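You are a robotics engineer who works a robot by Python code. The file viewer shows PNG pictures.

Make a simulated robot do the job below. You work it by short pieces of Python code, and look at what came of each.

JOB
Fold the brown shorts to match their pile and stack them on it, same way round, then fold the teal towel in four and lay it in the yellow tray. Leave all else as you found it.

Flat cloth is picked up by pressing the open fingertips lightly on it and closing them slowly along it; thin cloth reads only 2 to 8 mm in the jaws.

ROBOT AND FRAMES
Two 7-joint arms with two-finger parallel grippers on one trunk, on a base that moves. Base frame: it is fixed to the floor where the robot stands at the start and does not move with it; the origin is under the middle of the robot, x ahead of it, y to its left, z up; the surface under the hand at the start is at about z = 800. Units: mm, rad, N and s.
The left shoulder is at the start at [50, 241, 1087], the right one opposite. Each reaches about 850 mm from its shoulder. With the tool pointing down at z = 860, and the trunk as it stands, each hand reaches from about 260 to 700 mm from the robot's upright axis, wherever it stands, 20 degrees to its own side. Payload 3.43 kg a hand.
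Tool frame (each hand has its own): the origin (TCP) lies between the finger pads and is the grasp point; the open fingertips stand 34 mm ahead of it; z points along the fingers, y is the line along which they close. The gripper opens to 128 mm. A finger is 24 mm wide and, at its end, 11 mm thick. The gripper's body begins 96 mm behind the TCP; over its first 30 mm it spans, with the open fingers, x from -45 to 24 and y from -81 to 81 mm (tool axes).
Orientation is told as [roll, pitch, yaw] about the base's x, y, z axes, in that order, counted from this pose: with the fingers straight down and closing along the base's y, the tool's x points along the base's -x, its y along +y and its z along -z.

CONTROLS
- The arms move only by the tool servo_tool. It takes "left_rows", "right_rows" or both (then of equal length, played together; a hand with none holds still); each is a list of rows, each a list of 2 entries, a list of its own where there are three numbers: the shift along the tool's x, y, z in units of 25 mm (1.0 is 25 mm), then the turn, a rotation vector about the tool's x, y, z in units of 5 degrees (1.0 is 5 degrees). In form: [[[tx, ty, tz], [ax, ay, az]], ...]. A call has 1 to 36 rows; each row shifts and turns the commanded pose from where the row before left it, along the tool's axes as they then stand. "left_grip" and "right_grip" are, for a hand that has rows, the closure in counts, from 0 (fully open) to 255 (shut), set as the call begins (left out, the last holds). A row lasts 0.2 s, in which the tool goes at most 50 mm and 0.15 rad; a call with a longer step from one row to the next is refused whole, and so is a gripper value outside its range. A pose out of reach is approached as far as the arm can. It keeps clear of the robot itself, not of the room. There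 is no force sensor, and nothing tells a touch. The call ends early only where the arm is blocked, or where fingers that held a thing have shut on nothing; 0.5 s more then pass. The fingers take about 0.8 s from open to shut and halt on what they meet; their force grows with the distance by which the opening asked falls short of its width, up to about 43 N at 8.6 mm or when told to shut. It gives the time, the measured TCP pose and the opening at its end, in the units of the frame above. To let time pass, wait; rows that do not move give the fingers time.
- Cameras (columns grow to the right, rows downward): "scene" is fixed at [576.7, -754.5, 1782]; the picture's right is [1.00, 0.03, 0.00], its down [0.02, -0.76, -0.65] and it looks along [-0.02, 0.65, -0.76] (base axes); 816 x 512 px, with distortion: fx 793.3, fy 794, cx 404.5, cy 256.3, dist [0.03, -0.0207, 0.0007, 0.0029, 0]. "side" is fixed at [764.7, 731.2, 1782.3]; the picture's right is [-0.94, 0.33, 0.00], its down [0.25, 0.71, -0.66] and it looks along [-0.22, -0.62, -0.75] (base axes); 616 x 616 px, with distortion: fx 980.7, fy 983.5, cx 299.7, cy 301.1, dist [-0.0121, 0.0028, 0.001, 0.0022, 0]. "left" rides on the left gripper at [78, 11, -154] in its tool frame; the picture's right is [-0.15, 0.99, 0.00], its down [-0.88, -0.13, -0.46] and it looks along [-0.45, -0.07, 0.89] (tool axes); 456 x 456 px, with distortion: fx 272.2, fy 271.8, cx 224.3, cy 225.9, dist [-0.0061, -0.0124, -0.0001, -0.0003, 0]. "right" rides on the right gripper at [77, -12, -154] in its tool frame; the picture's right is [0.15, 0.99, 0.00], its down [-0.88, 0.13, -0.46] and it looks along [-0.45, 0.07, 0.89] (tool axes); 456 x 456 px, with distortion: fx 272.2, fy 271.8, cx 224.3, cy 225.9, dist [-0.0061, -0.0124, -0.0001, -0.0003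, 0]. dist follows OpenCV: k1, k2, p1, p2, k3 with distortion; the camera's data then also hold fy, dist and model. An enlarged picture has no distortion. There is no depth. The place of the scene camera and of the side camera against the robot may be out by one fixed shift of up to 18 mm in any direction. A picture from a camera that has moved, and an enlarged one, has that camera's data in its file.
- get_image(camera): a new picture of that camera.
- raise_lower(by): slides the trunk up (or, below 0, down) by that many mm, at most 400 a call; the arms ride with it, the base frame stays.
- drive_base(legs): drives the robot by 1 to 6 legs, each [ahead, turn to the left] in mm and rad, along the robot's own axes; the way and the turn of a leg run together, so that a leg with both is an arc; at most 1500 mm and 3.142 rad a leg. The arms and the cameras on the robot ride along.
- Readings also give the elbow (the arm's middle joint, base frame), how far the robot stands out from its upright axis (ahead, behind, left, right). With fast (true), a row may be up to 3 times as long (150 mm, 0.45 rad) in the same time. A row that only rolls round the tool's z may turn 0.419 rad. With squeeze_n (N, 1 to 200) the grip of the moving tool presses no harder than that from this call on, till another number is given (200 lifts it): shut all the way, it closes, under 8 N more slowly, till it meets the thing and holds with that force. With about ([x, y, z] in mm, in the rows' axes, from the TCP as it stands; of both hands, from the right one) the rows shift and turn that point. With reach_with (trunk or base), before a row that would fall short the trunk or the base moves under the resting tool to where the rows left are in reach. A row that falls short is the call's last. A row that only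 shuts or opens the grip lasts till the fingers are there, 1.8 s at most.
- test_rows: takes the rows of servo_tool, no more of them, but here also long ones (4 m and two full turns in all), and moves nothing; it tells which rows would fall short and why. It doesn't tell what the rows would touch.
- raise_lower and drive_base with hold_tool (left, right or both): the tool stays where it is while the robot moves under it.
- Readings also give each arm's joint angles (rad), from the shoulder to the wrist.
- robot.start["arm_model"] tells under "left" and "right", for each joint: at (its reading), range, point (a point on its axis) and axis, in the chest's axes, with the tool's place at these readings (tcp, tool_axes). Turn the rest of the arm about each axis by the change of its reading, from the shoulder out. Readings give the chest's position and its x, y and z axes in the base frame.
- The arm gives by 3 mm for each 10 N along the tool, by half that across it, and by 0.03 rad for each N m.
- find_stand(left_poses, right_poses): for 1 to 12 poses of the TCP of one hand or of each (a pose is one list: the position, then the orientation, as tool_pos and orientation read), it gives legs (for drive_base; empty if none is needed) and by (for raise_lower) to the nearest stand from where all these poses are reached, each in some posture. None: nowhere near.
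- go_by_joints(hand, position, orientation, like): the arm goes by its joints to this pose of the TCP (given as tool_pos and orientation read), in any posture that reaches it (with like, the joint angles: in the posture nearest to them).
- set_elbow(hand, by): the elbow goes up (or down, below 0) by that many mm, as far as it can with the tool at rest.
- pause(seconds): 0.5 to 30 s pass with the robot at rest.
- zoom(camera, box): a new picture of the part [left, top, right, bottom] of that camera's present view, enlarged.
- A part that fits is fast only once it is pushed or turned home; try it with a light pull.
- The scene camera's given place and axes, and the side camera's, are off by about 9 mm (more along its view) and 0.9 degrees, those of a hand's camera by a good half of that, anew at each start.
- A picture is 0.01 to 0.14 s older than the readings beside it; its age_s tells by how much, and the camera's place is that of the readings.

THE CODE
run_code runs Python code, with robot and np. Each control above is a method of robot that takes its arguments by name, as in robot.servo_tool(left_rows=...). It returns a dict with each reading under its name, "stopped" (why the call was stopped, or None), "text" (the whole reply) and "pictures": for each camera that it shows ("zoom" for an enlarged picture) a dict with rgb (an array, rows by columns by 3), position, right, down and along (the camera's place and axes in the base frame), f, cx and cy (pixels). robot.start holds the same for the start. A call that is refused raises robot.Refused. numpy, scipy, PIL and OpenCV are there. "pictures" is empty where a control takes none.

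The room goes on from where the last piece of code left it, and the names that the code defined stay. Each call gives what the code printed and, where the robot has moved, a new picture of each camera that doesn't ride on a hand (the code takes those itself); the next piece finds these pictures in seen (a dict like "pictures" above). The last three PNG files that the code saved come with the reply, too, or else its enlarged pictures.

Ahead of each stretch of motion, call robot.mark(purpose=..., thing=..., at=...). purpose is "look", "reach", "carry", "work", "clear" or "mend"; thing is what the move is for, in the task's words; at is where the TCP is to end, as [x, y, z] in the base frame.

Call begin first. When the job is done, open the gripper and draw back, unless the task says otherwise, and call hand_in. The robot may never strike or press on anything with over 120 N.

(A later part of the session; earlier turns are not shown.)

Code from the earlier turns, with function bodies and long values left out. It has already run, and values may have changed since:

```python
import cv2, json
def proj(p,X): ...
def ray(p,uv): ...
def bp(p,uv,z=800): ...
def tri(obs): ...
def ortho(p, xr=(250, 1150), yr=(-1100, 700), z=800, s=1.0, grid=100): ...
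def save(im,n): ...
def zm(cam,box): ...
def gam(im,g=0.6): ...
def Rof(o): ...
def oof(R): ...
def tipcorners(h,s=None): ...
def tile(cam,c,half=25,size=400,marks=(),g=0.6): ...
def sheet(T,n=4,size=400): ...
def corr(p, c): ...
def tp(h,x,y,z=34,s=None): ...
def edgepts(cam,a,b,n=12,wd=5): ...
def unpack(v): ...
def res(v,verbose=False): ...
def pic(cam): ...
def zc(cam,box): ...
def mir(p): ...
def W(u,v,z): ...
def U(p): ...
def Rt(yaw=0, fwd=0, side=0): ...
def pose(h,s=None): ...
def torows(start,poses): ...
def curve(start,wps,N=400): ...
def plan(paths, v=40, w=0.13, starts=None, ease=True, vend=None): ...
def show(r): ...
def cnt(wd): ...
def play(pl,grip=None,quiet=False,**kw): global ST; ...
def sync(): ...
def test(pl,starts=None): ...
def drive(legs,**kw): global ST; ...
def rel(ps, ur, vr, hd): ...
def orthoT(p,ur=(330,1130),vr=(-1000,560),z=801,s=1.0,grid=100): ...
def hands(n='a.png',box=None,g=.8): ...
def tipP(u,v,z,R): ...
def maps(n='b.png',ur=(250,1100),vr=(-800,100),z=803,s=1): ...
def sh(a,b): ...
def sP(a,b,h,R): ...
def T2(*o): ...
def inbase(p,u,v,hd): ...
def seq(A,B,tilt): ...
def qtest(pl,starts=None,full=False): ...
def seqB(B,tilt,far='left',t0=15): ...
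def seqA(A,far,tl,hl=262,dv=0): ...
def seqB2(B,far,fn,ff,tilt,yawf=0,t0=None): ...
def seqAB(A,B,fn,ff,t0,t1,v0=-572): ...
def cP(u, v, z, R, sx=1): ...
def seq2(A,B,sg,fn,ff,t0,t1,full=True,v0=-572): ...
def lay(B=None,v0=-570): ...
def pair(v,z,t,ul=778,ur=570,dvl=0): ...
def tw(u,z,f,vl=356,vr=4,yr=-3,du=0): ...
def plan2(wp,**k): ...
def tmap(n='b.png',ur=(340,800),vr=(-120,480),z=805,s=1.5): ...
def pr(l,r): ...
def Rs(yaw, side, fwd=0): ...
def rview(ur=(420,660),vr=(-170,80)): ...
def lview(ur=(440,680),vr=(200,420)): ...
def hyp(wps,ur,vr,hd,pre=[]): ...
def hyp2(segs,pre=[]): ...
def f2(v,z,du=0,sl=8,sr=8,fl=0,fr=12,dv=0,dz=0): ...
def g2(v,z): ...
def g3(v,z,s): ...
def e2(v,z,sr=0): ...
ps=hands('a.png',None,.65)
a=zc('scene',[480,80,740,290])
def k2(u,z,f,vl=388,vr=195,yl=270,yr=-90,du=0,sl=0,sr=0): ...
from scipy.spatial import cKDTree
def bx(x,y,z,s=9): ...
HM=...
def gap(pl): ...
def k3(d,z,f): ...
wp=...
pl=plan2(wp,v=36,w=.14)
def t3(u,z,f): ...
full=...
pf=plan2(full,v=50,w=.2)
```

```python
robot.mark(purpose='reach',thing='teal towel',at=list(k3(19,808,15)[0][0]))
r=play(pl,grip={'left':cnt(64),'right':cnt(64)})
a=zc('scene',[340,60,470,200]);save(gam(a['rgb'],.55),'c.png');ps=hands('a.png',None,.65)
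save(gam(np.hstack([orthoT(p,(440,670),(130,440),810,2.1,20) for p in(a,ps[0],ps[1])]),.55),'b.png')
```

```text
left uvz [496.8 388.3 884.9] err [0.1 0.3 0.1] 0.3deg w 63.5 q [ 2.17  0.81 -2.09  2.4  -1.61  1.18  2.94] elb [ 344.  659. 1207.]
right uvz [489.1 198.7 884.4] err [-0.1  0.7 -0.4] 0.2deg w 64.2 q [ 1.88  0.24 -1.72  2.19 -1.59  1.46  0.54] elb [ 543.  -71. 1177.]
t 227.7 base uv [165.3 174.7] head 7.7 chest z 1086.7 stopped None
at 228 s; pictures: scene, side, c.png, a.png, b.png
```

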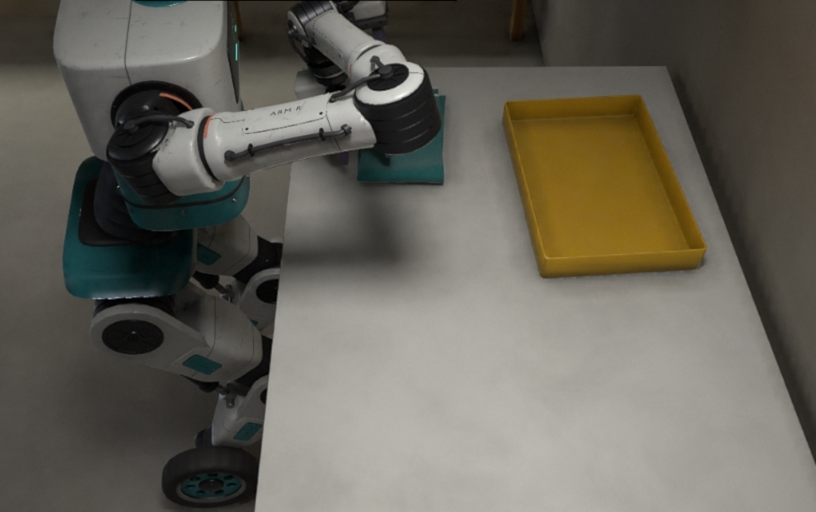

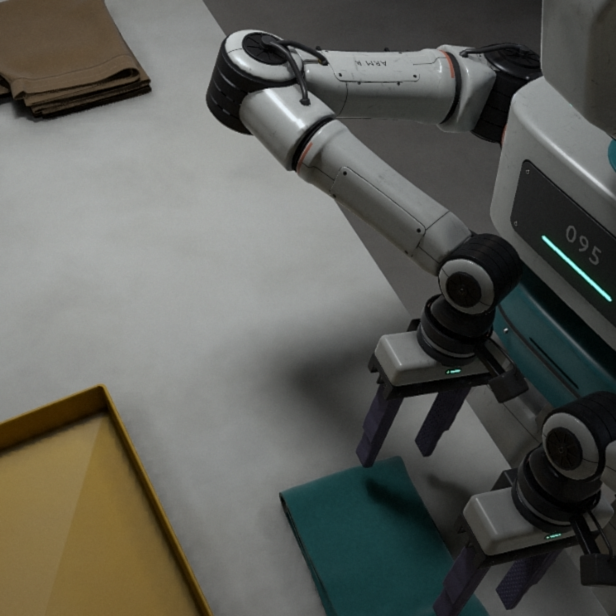

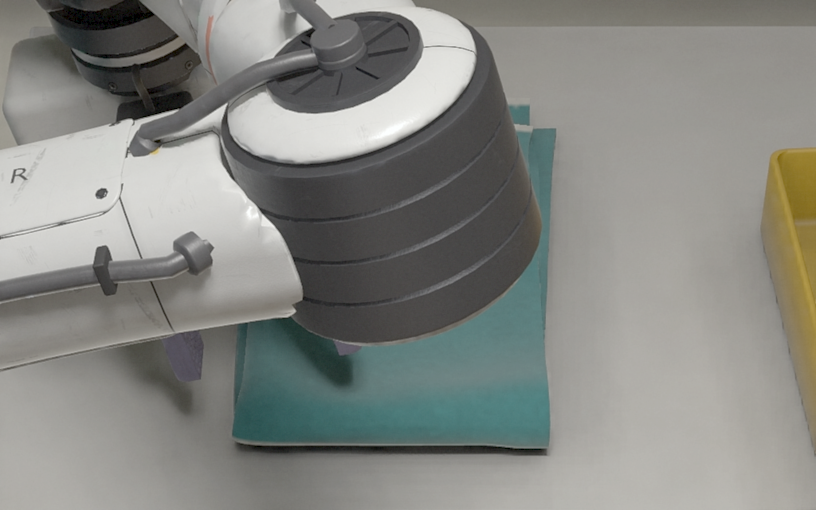

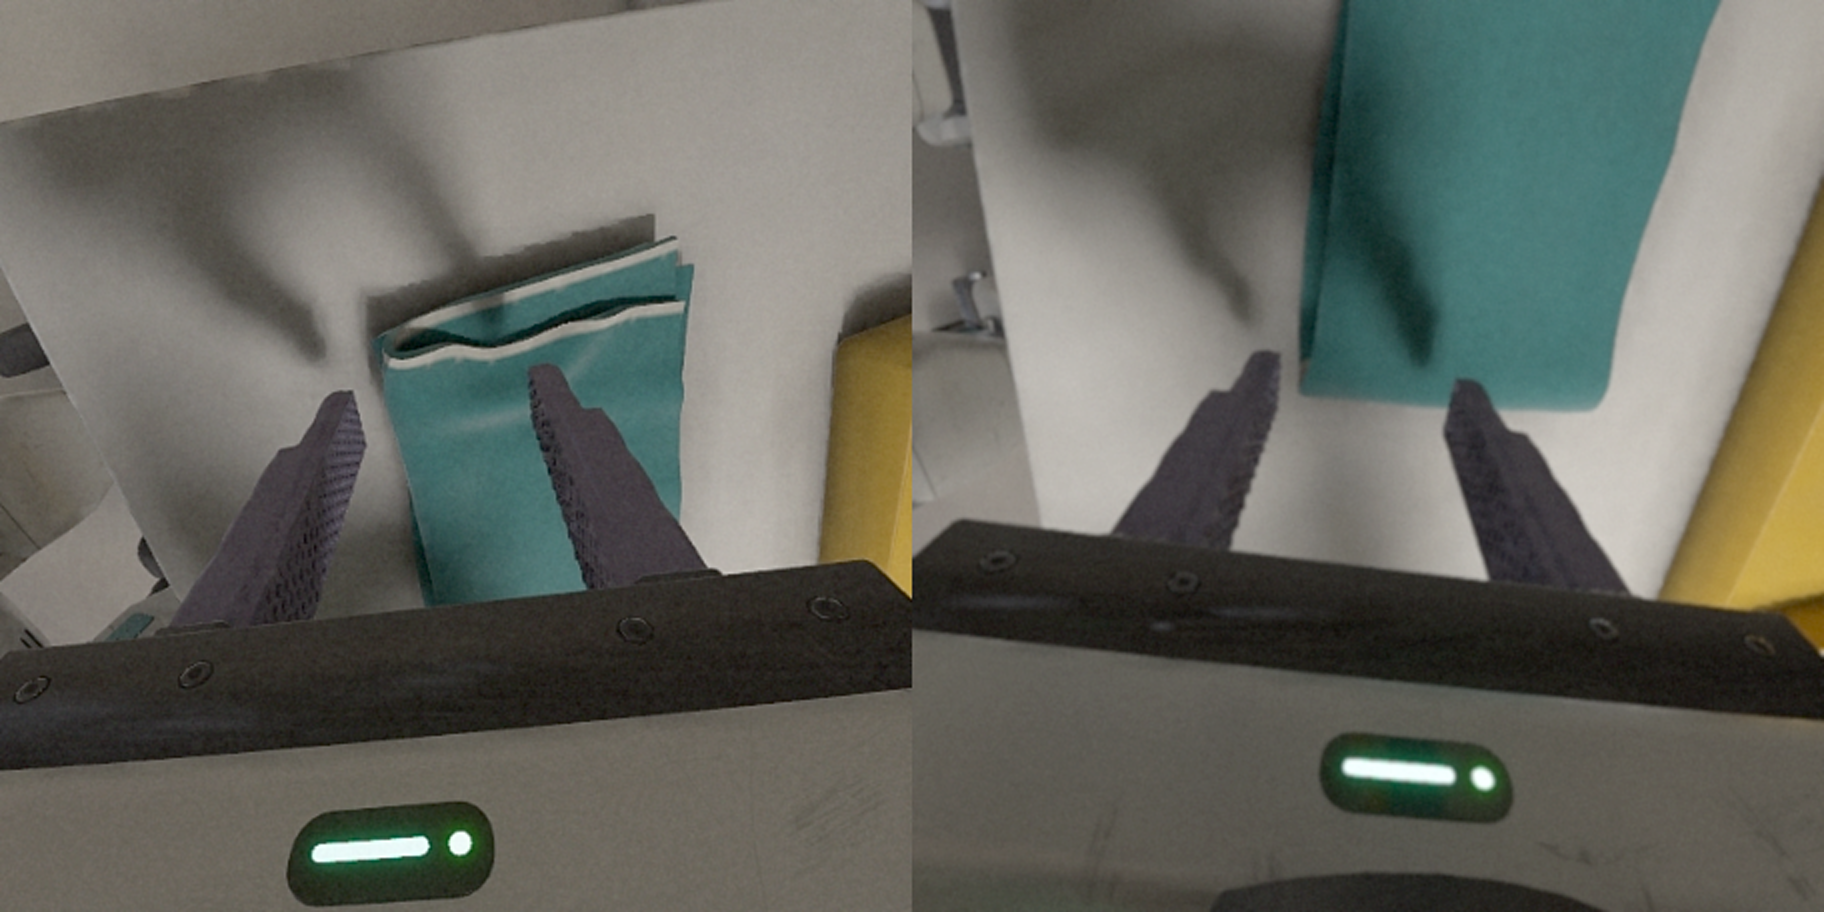

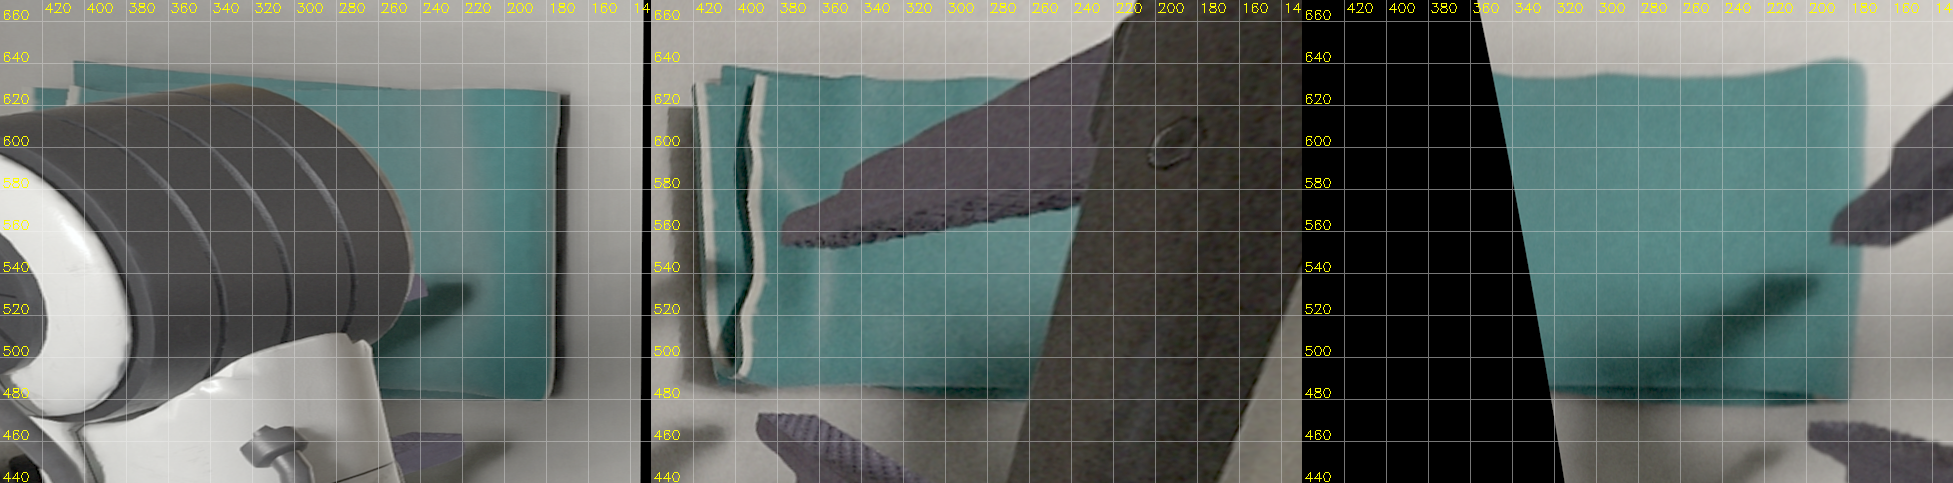

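```python
def k3(d,z,f): return tipP(486.5+d,382,z,Rt(268,f,0)),tipP(479.5+d,198,z,Rt(-92,f,0))
steps=((24.9,807.7,15),(31,808.1,18.5),(37,809.2,21),(44.4,812.2,21))
print(qtest(plan2([k3(19,809.5,15)]+[k3(*s) for s in steps]+[k3(62,862,16)],v=20)))
r=play(plan2([k3(19,809.5,15)],v=18))
for g,s in zip((cnt(52),cnt(40),cnt(28),255),steps):
    l,rr=k3(*s);k=1 if g!=255 else 2
    r=play({'left':[l]*k,'right':[rr]*k},grip={'left':g,'right':g},quiet=True)
    if r['stopped']: break
show(r)
ps0=[zc(h,[130,110,350,330]) for h in('left','right')]
save(cv2.resize(gam(np.hstack([p['rgb'] for p in ps0]),.6),None,fx=2,fy=2),'b.png')
if not r['stopped']:
    robot.mark(purpose='carry',thing='teal towel',at=list(t3(850,826,28)[0][0]))
    r=play(plan2([k3(50,836,19),k3(66,866,17)],v=20))
ps=hands('a.png',None,.65)
```

```text
OK
left uvz [496.  382.4 844.3] err [-0.7  0.4  2. ] 0.4deg w 63.5 q [ 1.88  0.83 -1.96  2.4  -1.81  1.28  3.  ] elb [ 366.  664. 1148.]
right uvz [489.5 198.6 844. ] err [-0.2  0.6  1.7] 0.3deg w 63.9 q [ 1.82  0.22 -1.82  2.19 -1.71  1.4   0.58] elb [ 549.  -62. 1159.]
t 229.0 base uv [165.3 174.7] head 7.7 chest z 1086.8 stopped None
left uvz [519.5 381.7 846.1] err [ 0.8 -0.3  2.2] 0.3deg w 9.0 q [ 1.65  0.87 -1.73  2.41 -1.98  1.41  2.98] elb [ 364.  673. 1097.]
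right uvz [512.  198.3 843.4] err [ 0.3  0.3 -0.5] 0.3deg w 13.0 q [ 1.84  0.2  -1.86  2.2  -1.81  1.42  0.62] elb [ 548.  -59. 1162.]
t 233.8 base uv [165.4 174.7] head 7.7 chest z 1083.9 stopped None
left uvz [541.9 382.  898.8] err [-0.7  0.   0.3] 0.2deg w 8.7 q [ 1.74  0.84 -1.61  2.26 -1.7   1.48  2.84] elb [ 370.  666. 1122.]
right uvz [535.7 197.9 898. ] err [ 0.1 -0.1 -0.5] 0.1deg w 13.0 q [ 1.91  0.29 -1.74  2.1  -1.6   1.46  0.4 ] elb [ 540.  -88. 1182.]
t 235.4 base uv [165.3 174.7] head 7.7 chest z 1083.9 stopped None
at 235 s; pictures: scene, side, b.png, a.png
```

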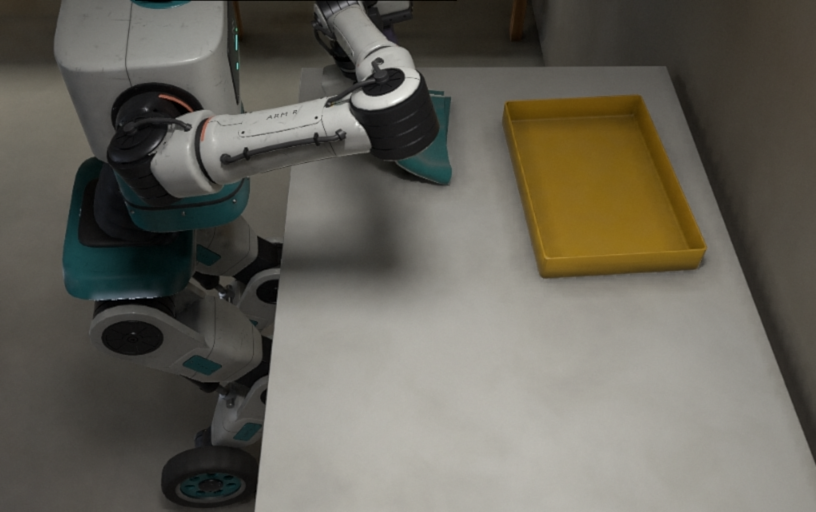

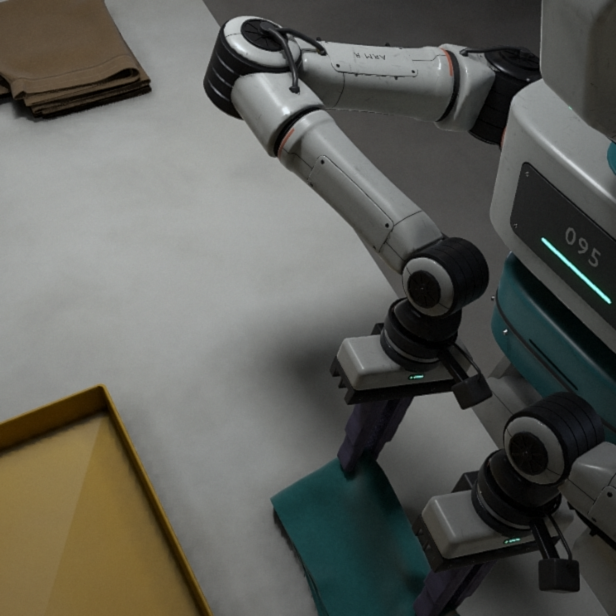

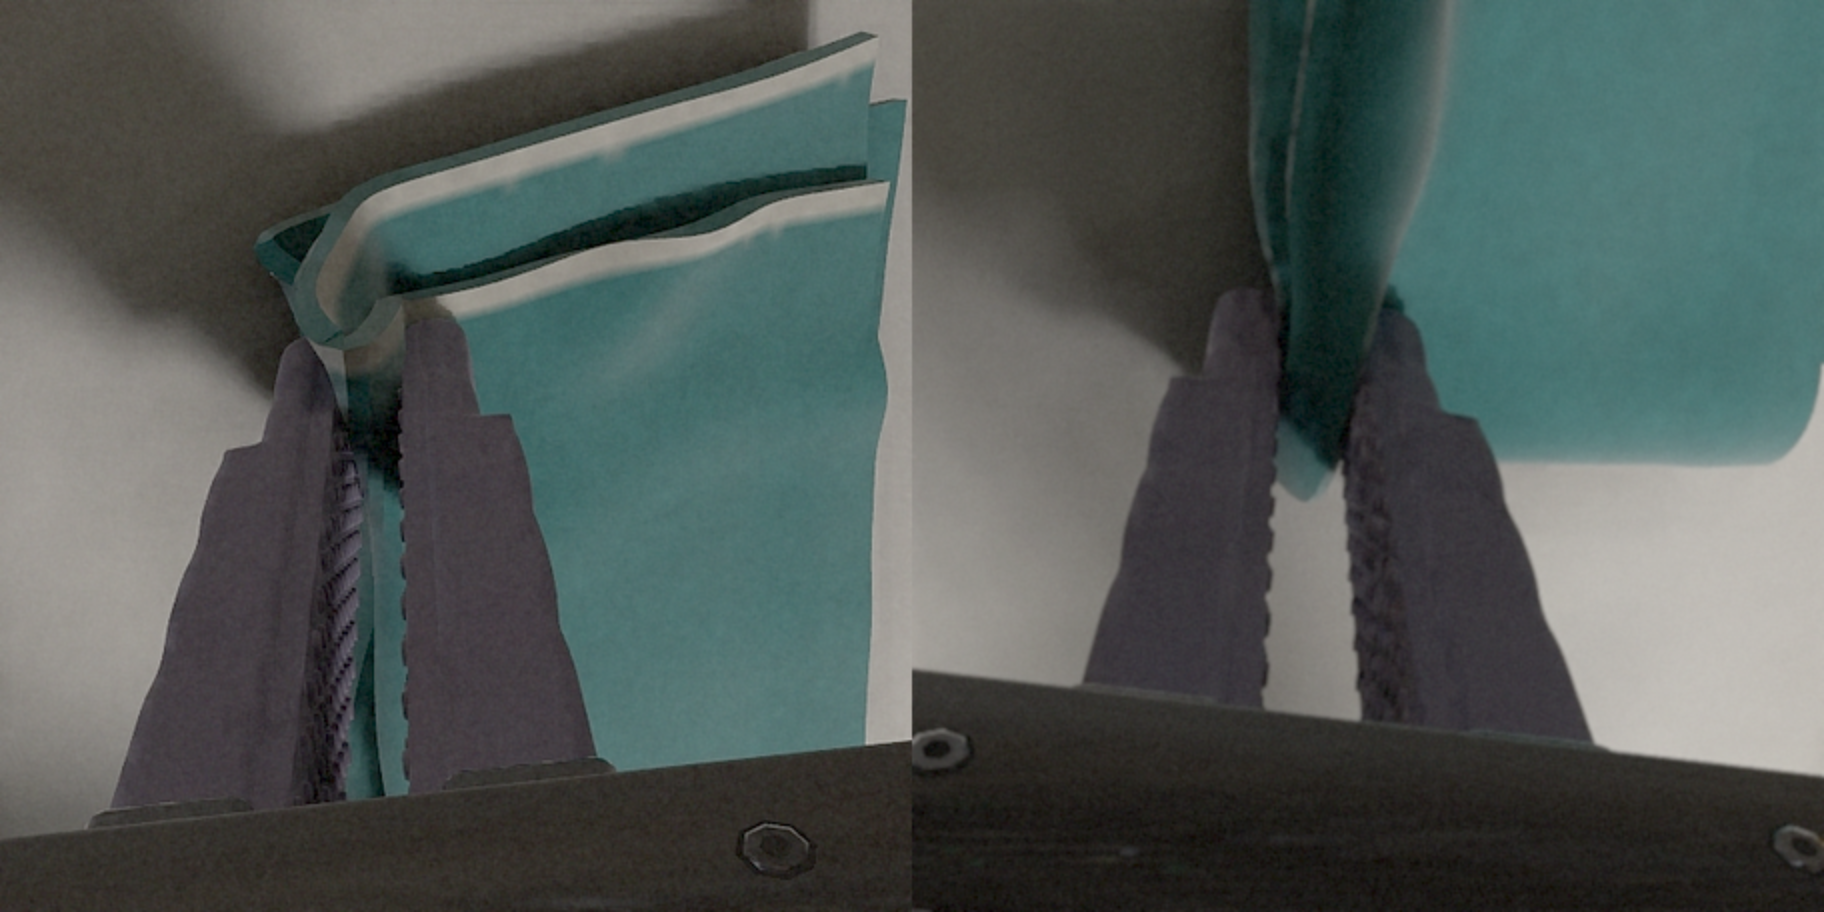

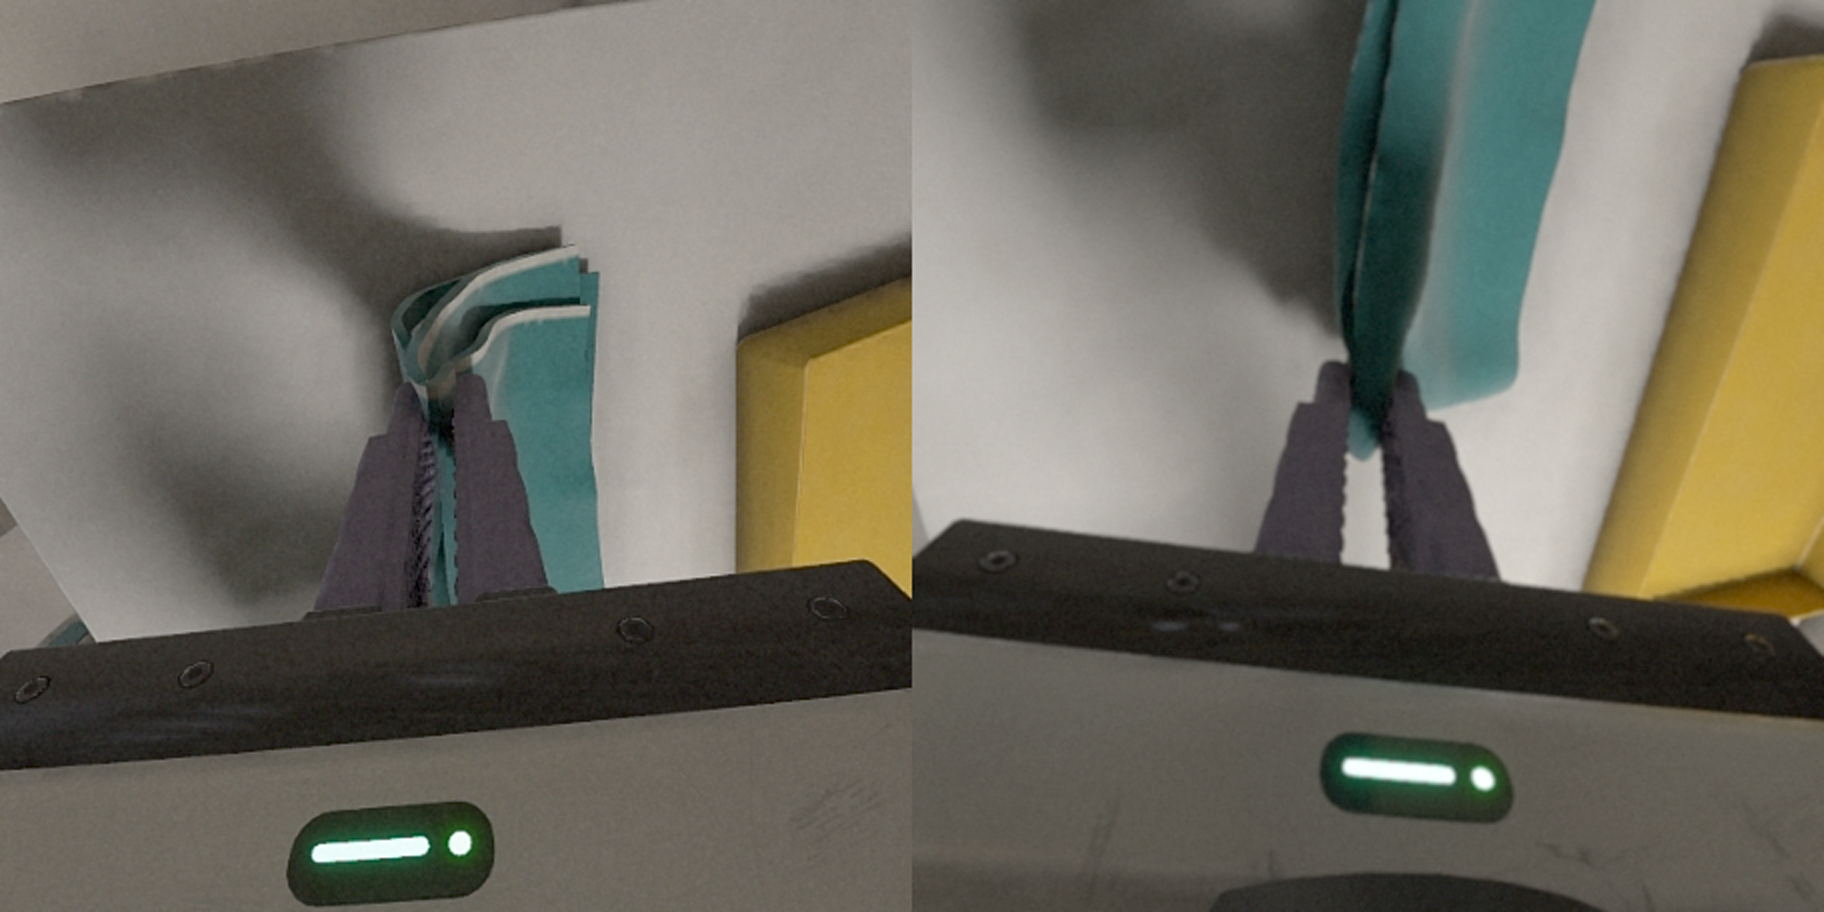

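```python
def t3(u,z,f): return tipP(u-5.7,251.5,z,Rt(273.5,f,0)),tipP(u+5.7,68,z,Rt(-86.5,f,0))
def m3(u,v,z,f,a):
    d=92*np.array([-np.sin(np.radians(a)),np.cos(np.radians(a))])
    return tipP(u+d[0],v+d[1],z,Rt(270+a,f)),tipP(u-d[0],v-d[1],z,Rt(-90+a,f))
wp=[m3(585,288,922,17,-2),m3(650,262,975,22,-.5),m3(790,195,990,33,2.5),t3(900,975,42),t3(932,948,44)]
pl=plan2(wp,v=32);print(qtest(pl),len(pl['left']),gap(pl).min())
print(qtest(plan2(wp+[t3(938,925,44),t3(850,828,28),t3(800,826,22)],v=50)))
if qtest(pl)=='OK':
    r=play(pl)
    a=zc('scene',[500,60,740,290]);save(gam(a['rgb'],.65),'c.png');ps=hands('a.png',None,.65)
```

```text
OK 17 14.0
OK
left uvz [902.5 251.3 972.4] err [-0.2 -0.2 -0.1] 0.4deg w 8.7 q [ 1.69 -0.08 -1.61  0.72 -1.97  1.05  2.42] elb [ 490.  419. 1122.]
right uvz [914.1  68.1 972. ] err [-0.   0.1 -0.5] 0.1deg w 12.7 q [ 1.81  0.48 -1.8   1.23 -1.98  1.07 -0.59] elb [ 538. -145. 1149.]
t 239.9 base uv [165.3 174.7] head 7.7 chest z 1086.4 stopped None
at 241 s; pictures: scene, side, c.png, a.png
```

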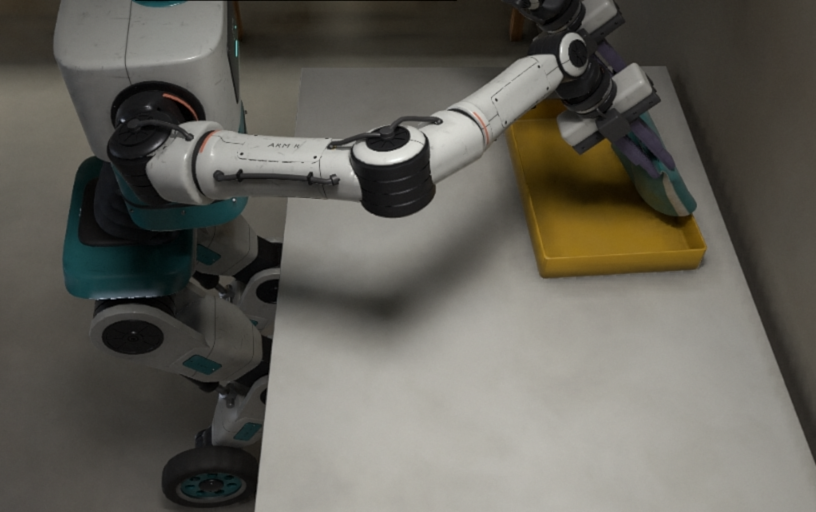

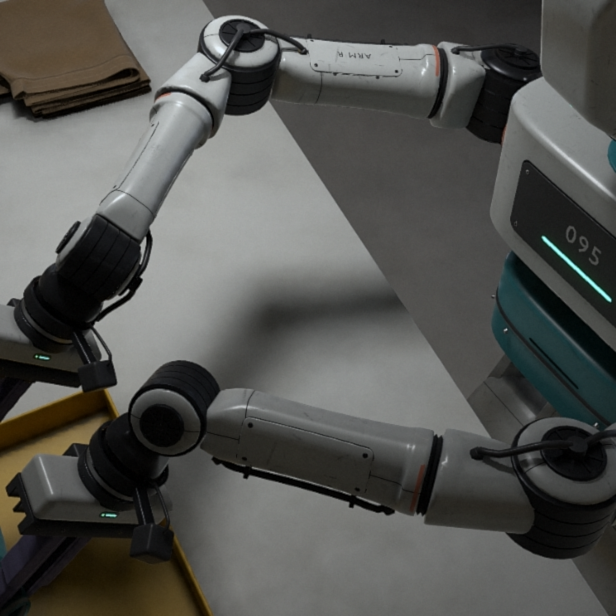

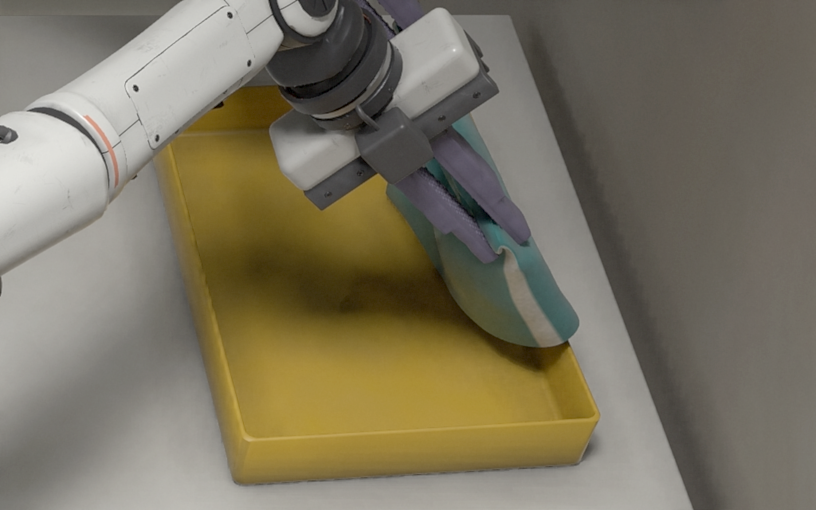

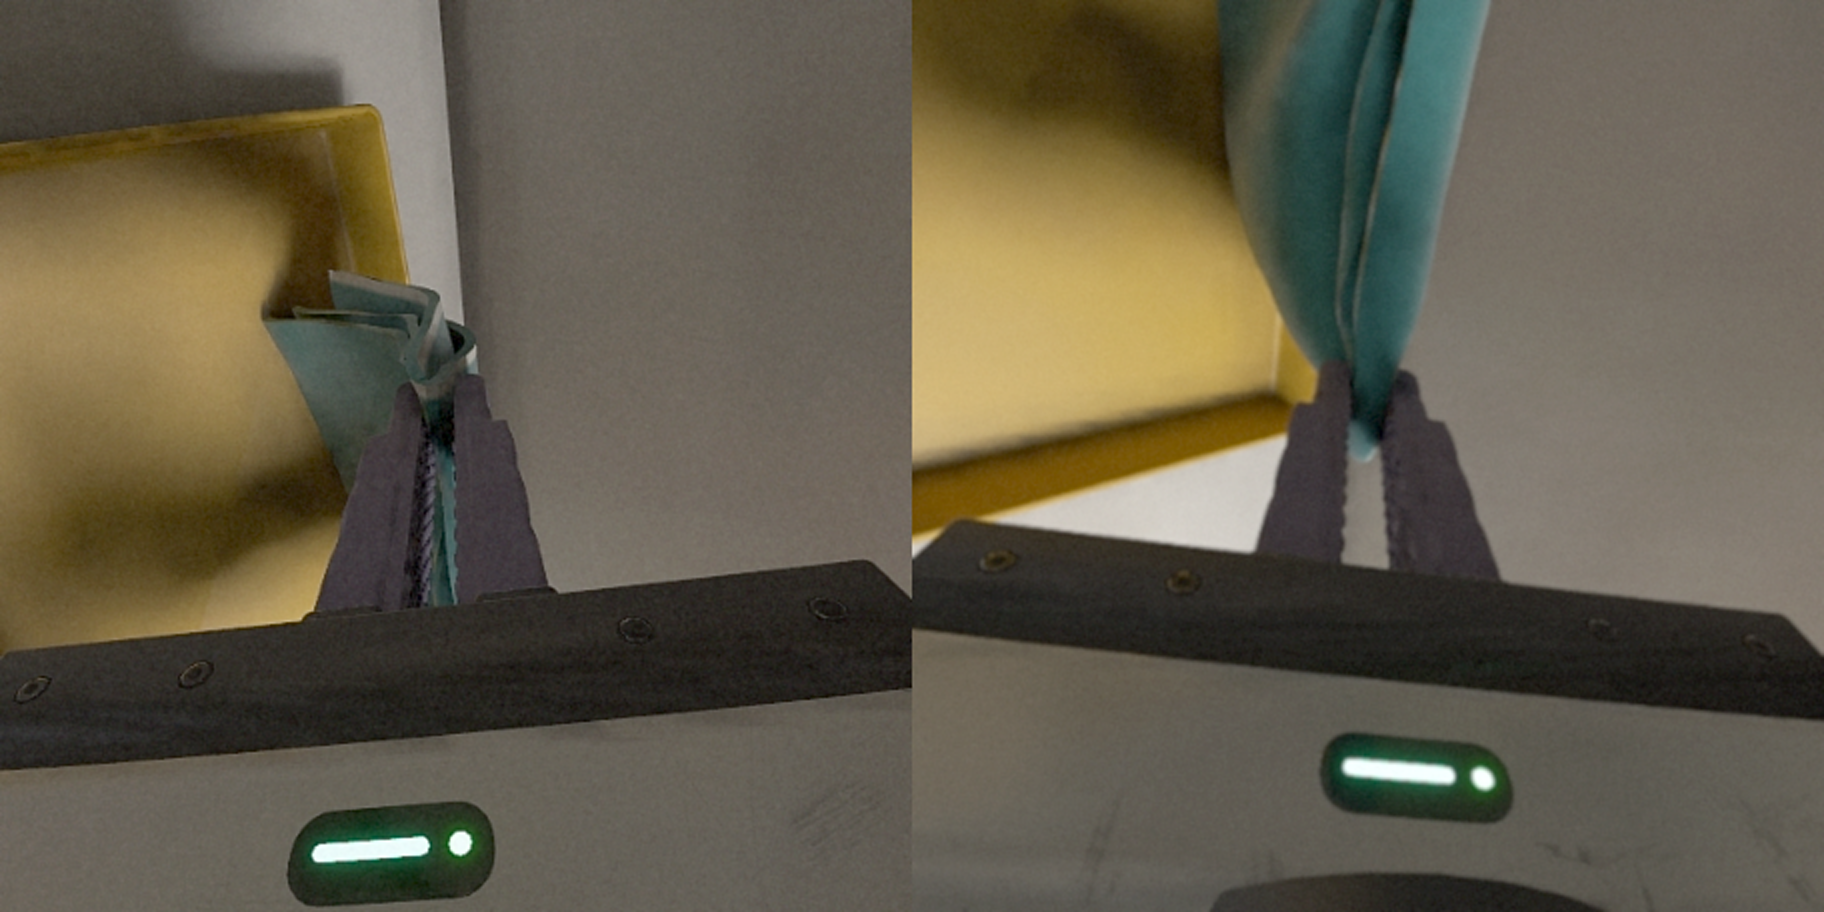

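```python
print('left low corner',T2((ps[0],(132,159.5)),(a,(387,192))))
for uv in((545,347),(578,325),(500,340)):
    for z in (850,865,880): print(uv,z,np.round(U(bp(a,[uv],z)[0])))
s=zc('side',[0,420,196,616]);save(gam(s['rgb'],.5),'b.png')
```

```text
left low corner (array([926.2, 266.9, 805.4]), array([0.1, 0.1]))
(545, 347) 850 [990.  57. 850.]
(545, 347) 865 [983.  44. 865.]
(545, 347) 880 [975.  30. 880.]
(578, 325) 850 [1019.   79.  850.]
(578, 325) 865 [1011.   65.  865.]
(578, 325) 880 [1003.   50.  880.]
(500, 340) 850 [960.  64. 850.]
(500, 340) 865 [953.  51. 865.]
(500, 340) 880 [946.  37. 880.]
at 241 s; pictures: b.png
```

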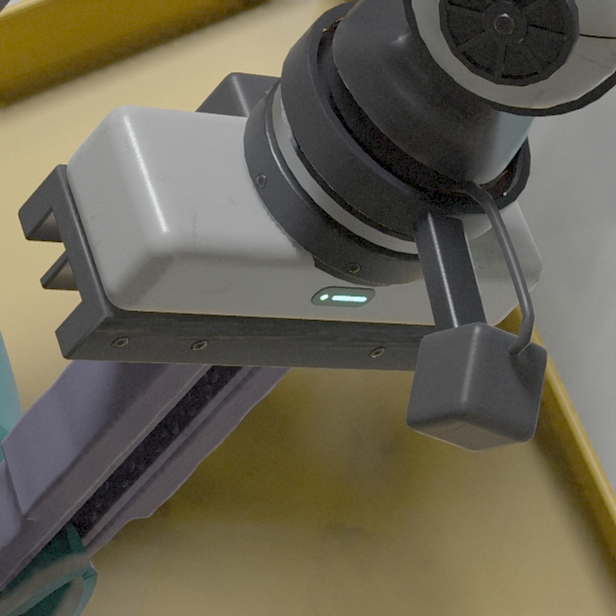

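```python
z=zc('left',[110,110,260,260]);save(cv2.resize(gam(z['rgb'],.55),None,fx=2,fy=2,interpolation=cv2.INTER_CUBIC),'a.png')
a2=zc('scene',[595,85,705,225]);save(gam(a2['rgb'],.55),'c.png')
def onv(p,uv,v):
    o=U(p['position']);d=U(ray(p,[uv])[0]);t=(v-o[1])/d[1];return np.round(o+d*t,1)
for uv in((131,159),(148.5,155),(165,136)):
    print(uv,[tuple(onv(ps[0],uv,v)) for v in(262,268,274,280,286)])
```

```text
(131, 159) [(np.float64(937.2), np.float64(262.0), np.float64(778.4)), (np.float64(924.7), np.float64(268.0), np.float64(806.9)), (np.float64(912.3), np.float64(274.0), np.float64(835.5)), (np.float64(899.8), np.float64(280.0), np.float64(864.0)), (np.float64(887.4), np.float64(286.0), np.float64(892.5))]
(148.5, 155) [(np.float64(959.4), np.float64(262.0), np.float64(780.3)), (np.float64(944.9), np.float64(268.0), np.float64(808.6)), (np.float64(930.4), np.float64(274.0), np.float64(837.0)), (np.float64(915.9), np.float64(280.0), np.float64(865.4)), (np.float64(901.4), np.float64(286.0), np.float64(893.7))]
(165, 136) [(np.float64(1055.0), np.float64(262.0), np.float64(666.6)), (np.float64(1031.8), np.float64(268.0), np.float64(705.4)), (np.float64(1008.5), np.float64(274.0), np.float64(744.1)), (np.float64(985.3), np.float64(280.0), np.float64(782.9)), (np.float64(962.1), np.float64(286.0), np.float64(821.7))]
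at 241 s; pictures: a.png, c.png
```

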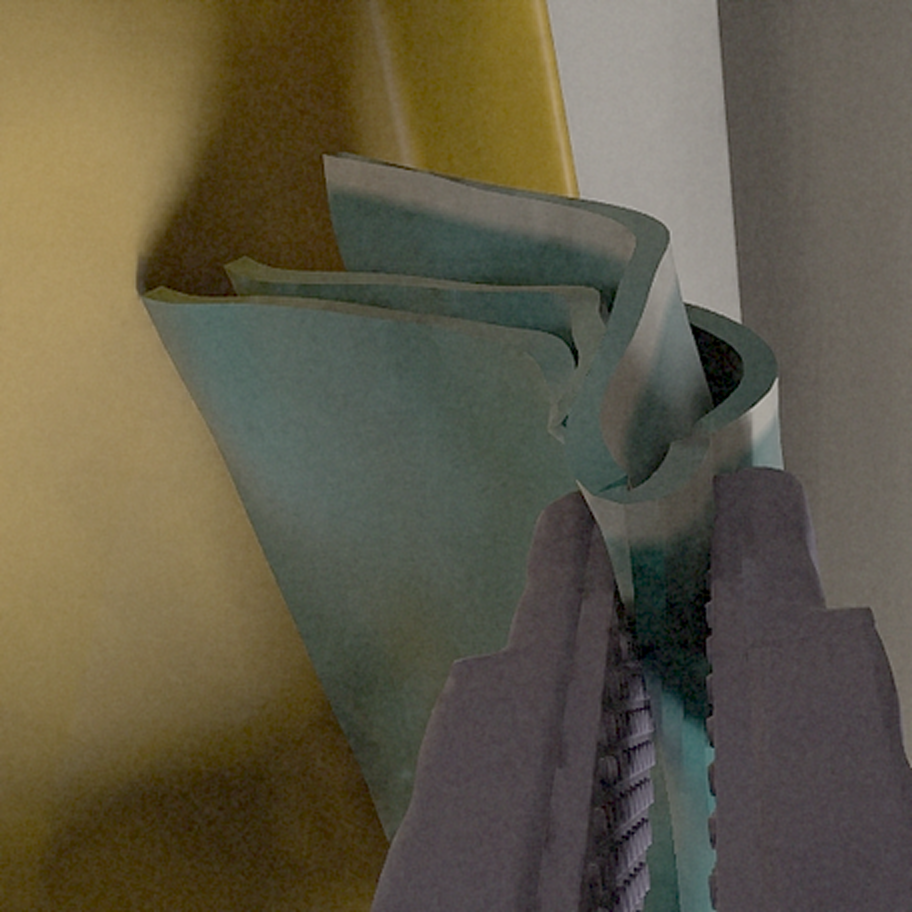

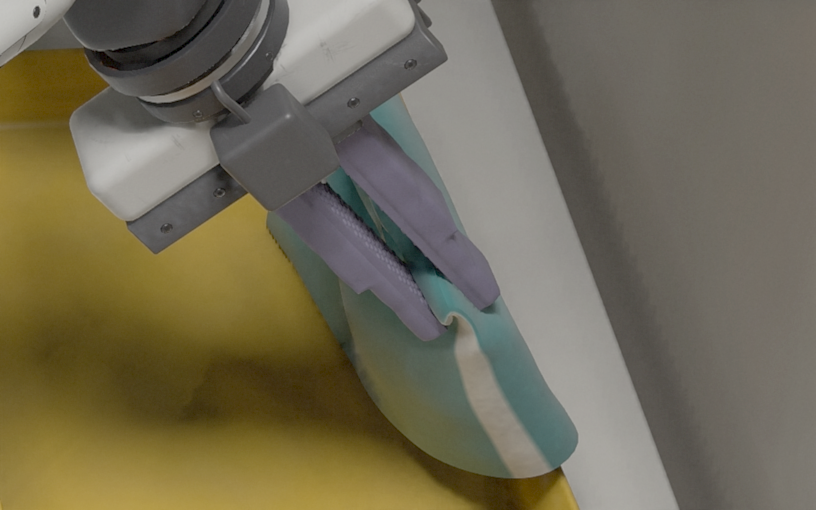

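```python
def t4(u,z,fl,fr): return tipP(u-5.7,251.5,z,Rt(273.5,fl,0)),tipP(u+5.7,68,z,Rt(-86.5,fr,0))
wp=[t4(945,962,47,41),t4(968,961,52,38),t4(961,944,50,36),t4(934,918,45,35),t4(895,878,38,33),t4(862,838,32,30)]
pl=plan2(wp,v=20);t=qtest(pl);print(t,len(pl['left']),gap(pl).min())
robot.mark(purpose='carry',thing='teal towel',at=list(t4(856,824,30,30)[0][0]))
if t=='OK':
    r=play(pl)
    a=zc('scene',[500,80,740,290]);save(gam(a['rgb'],.65),'c.png');ps=hands('a.png',None,.65)
    z=zc('left',[160,60,380,280]);save(cv2.resize(gam(z['rgb'],.55),None,fx=2,fy=2,interpolation=cv2.INTER_CUBIC),'b.png')
```

```text
OK 12 14.0
left uvz [838.5 250.8 866.6] err [ 0.3 -0.7 -0.2] 0.2deg w 8.4 q [ 1.59  0.03 -1.69  0.97 -1.93  1.12  2.55] elb [ 492.  452. 1090.]
right uvz [850.   68.3 867.5] err [-0.7  0.3  0.1] 0.4deg w 12.7 q [ 1.71  0.53 -1.84  1.36 -1.87  1.11 -0.55] elb [ 538. -158. 1119.]
t 244.2 base uv [165.3 174.7] head 7.7 chest z 1085.6 stopped None
at 244 s; pictures: scene, side, c.png, a.png, b.png
```

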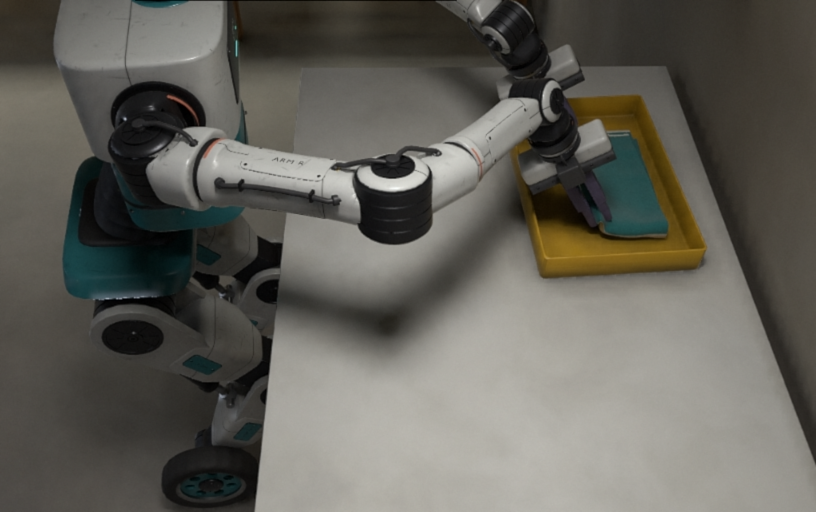

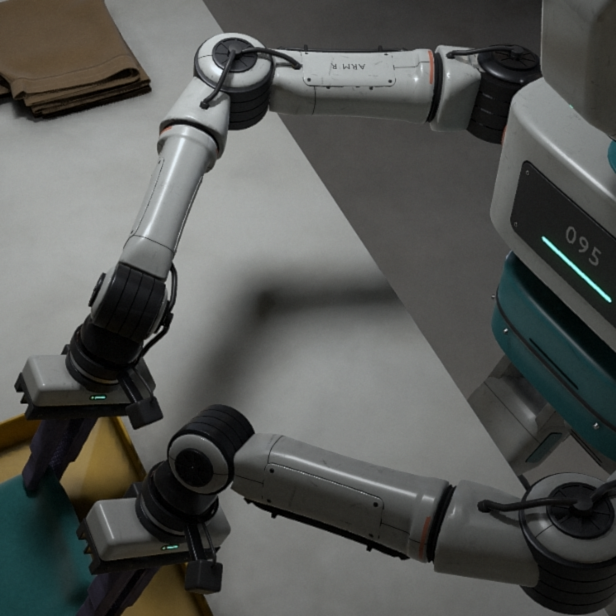

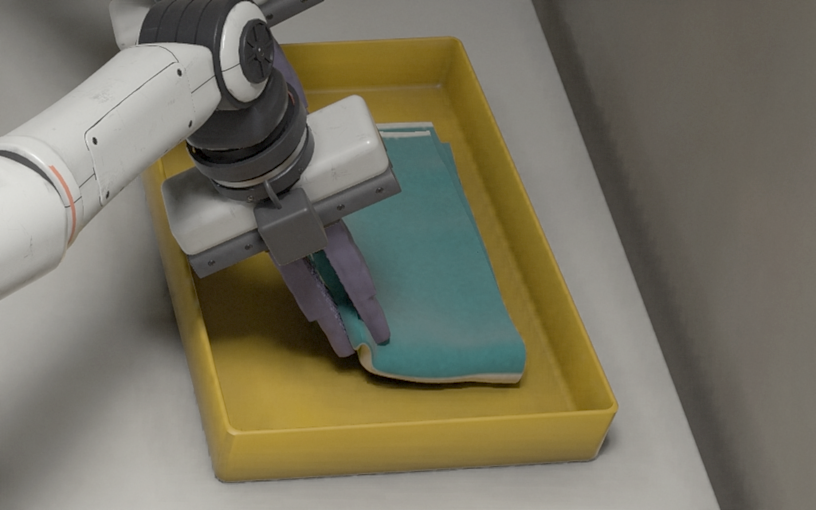

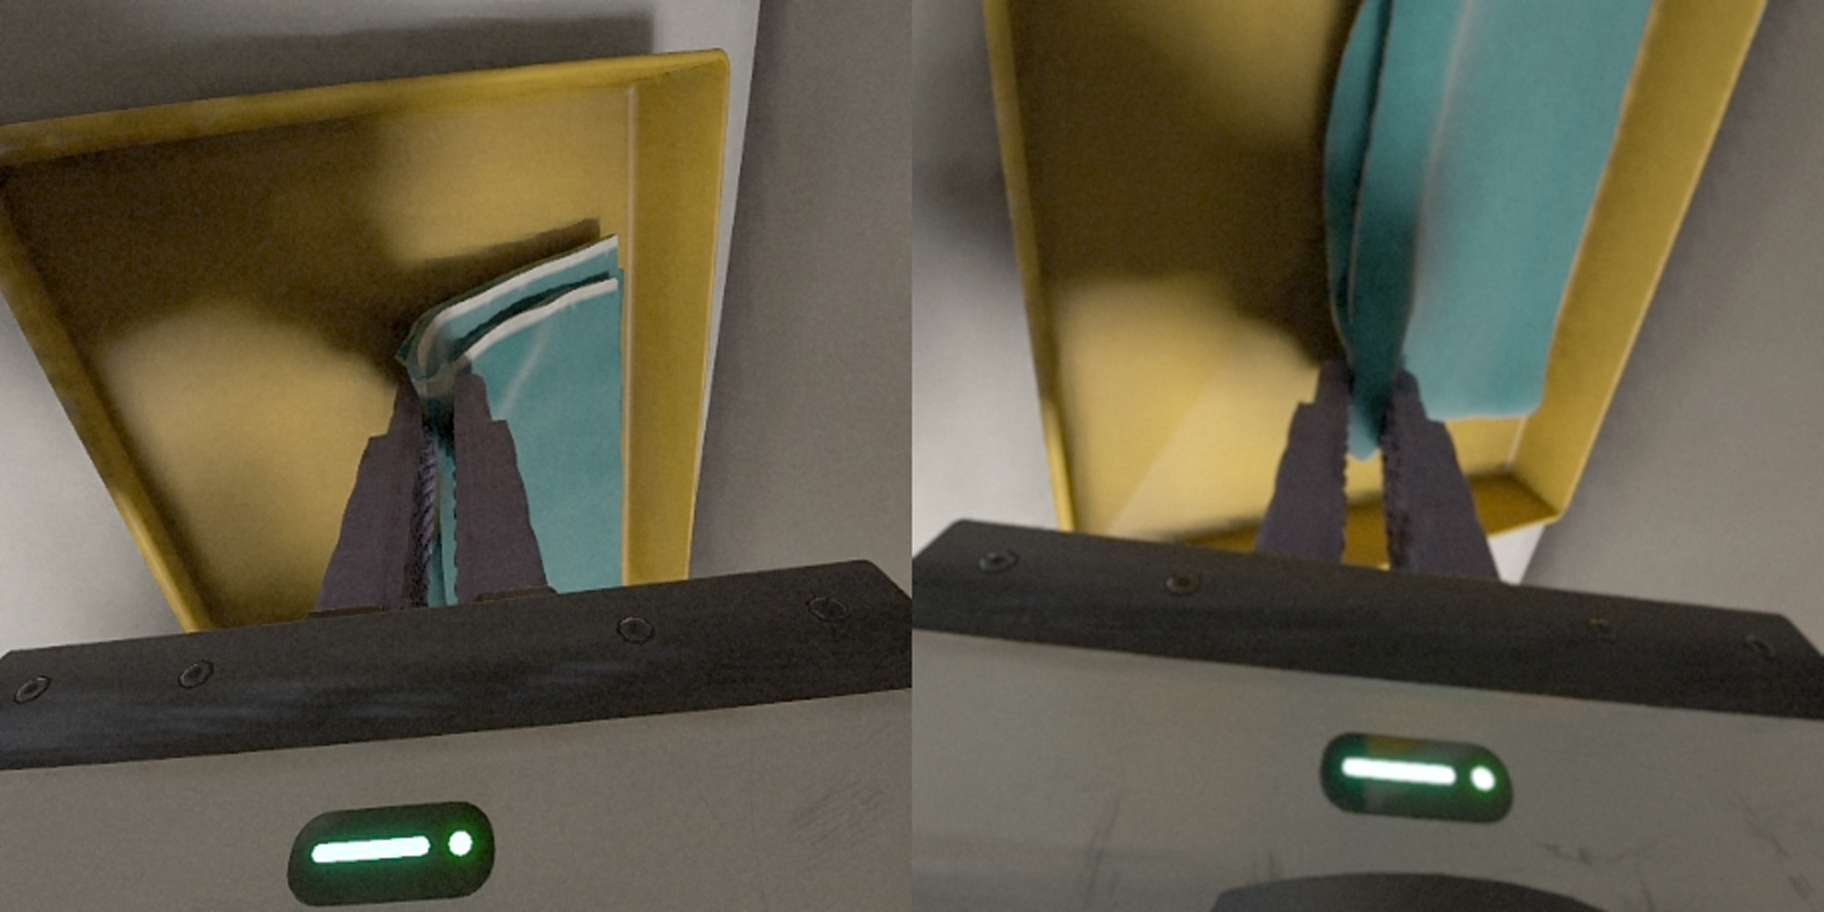

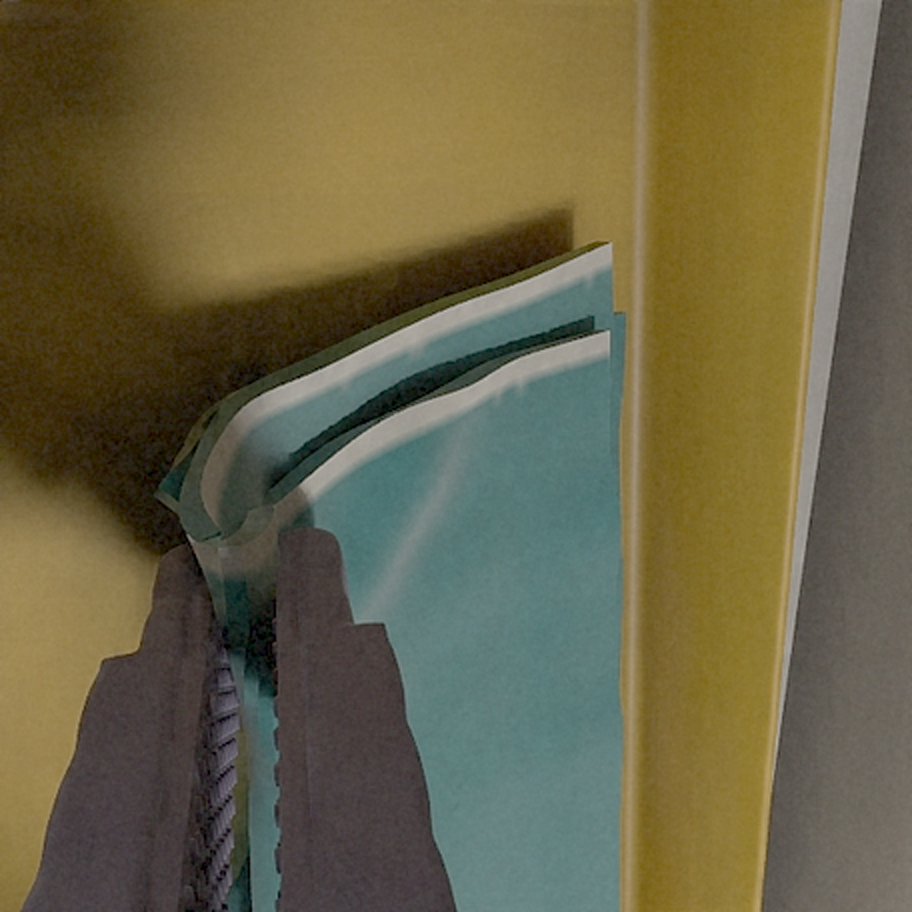

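```python
p=[t4(859,831,30,28),t4(858,828,28,25)]
q=[t4(857,828,27,24),t4(848,826,24,22),t4(836,823,21,20),t4(831,822.5,20,19)]
print(qtest(plan2(p+q,v=20)))
play({'left':[w[0] for w in p],'right':[w[1] for w in p]},quiet=True)
robot.mark(purpose='clear',thing='teal towel',at=list(t4(800,930,20,20)[0][0]))
r=play({'left':[w[0] for w in q],'right':[w[1] for w in q]},grip={'left':cnt(62),'right':cnt(62)})
a=zc('scene',[500,80,740,290]);save(gam(a['rgb'],.65),'c.png');ps=hands('a.png',[100,70,360,330],.6)
```

```text
OK
left uvz [813.5 251.4 854.3] err [-0.2 -0.1 -0.1] 0.2deg w 61.7 q [ 1.58 -0.04 -1.63  0.82 -1.77  1.27  2.39] elb [ 492.  433. 1086.]
right uvz [825.6  68.5 854.5] err [-0.   0.5 -0.1] 0.1deg w 61.7 q [ 1.69  0.49 -1.8   1.25 -1.68  1.23 -0.7 ] elb [ 543. -147. 1114.]
t 246.7 base uv [165.3 174.7] head 7.7 chest z 1085.6 stopped None
at 247 s; pictures: scene, side, c.png, a.png
```

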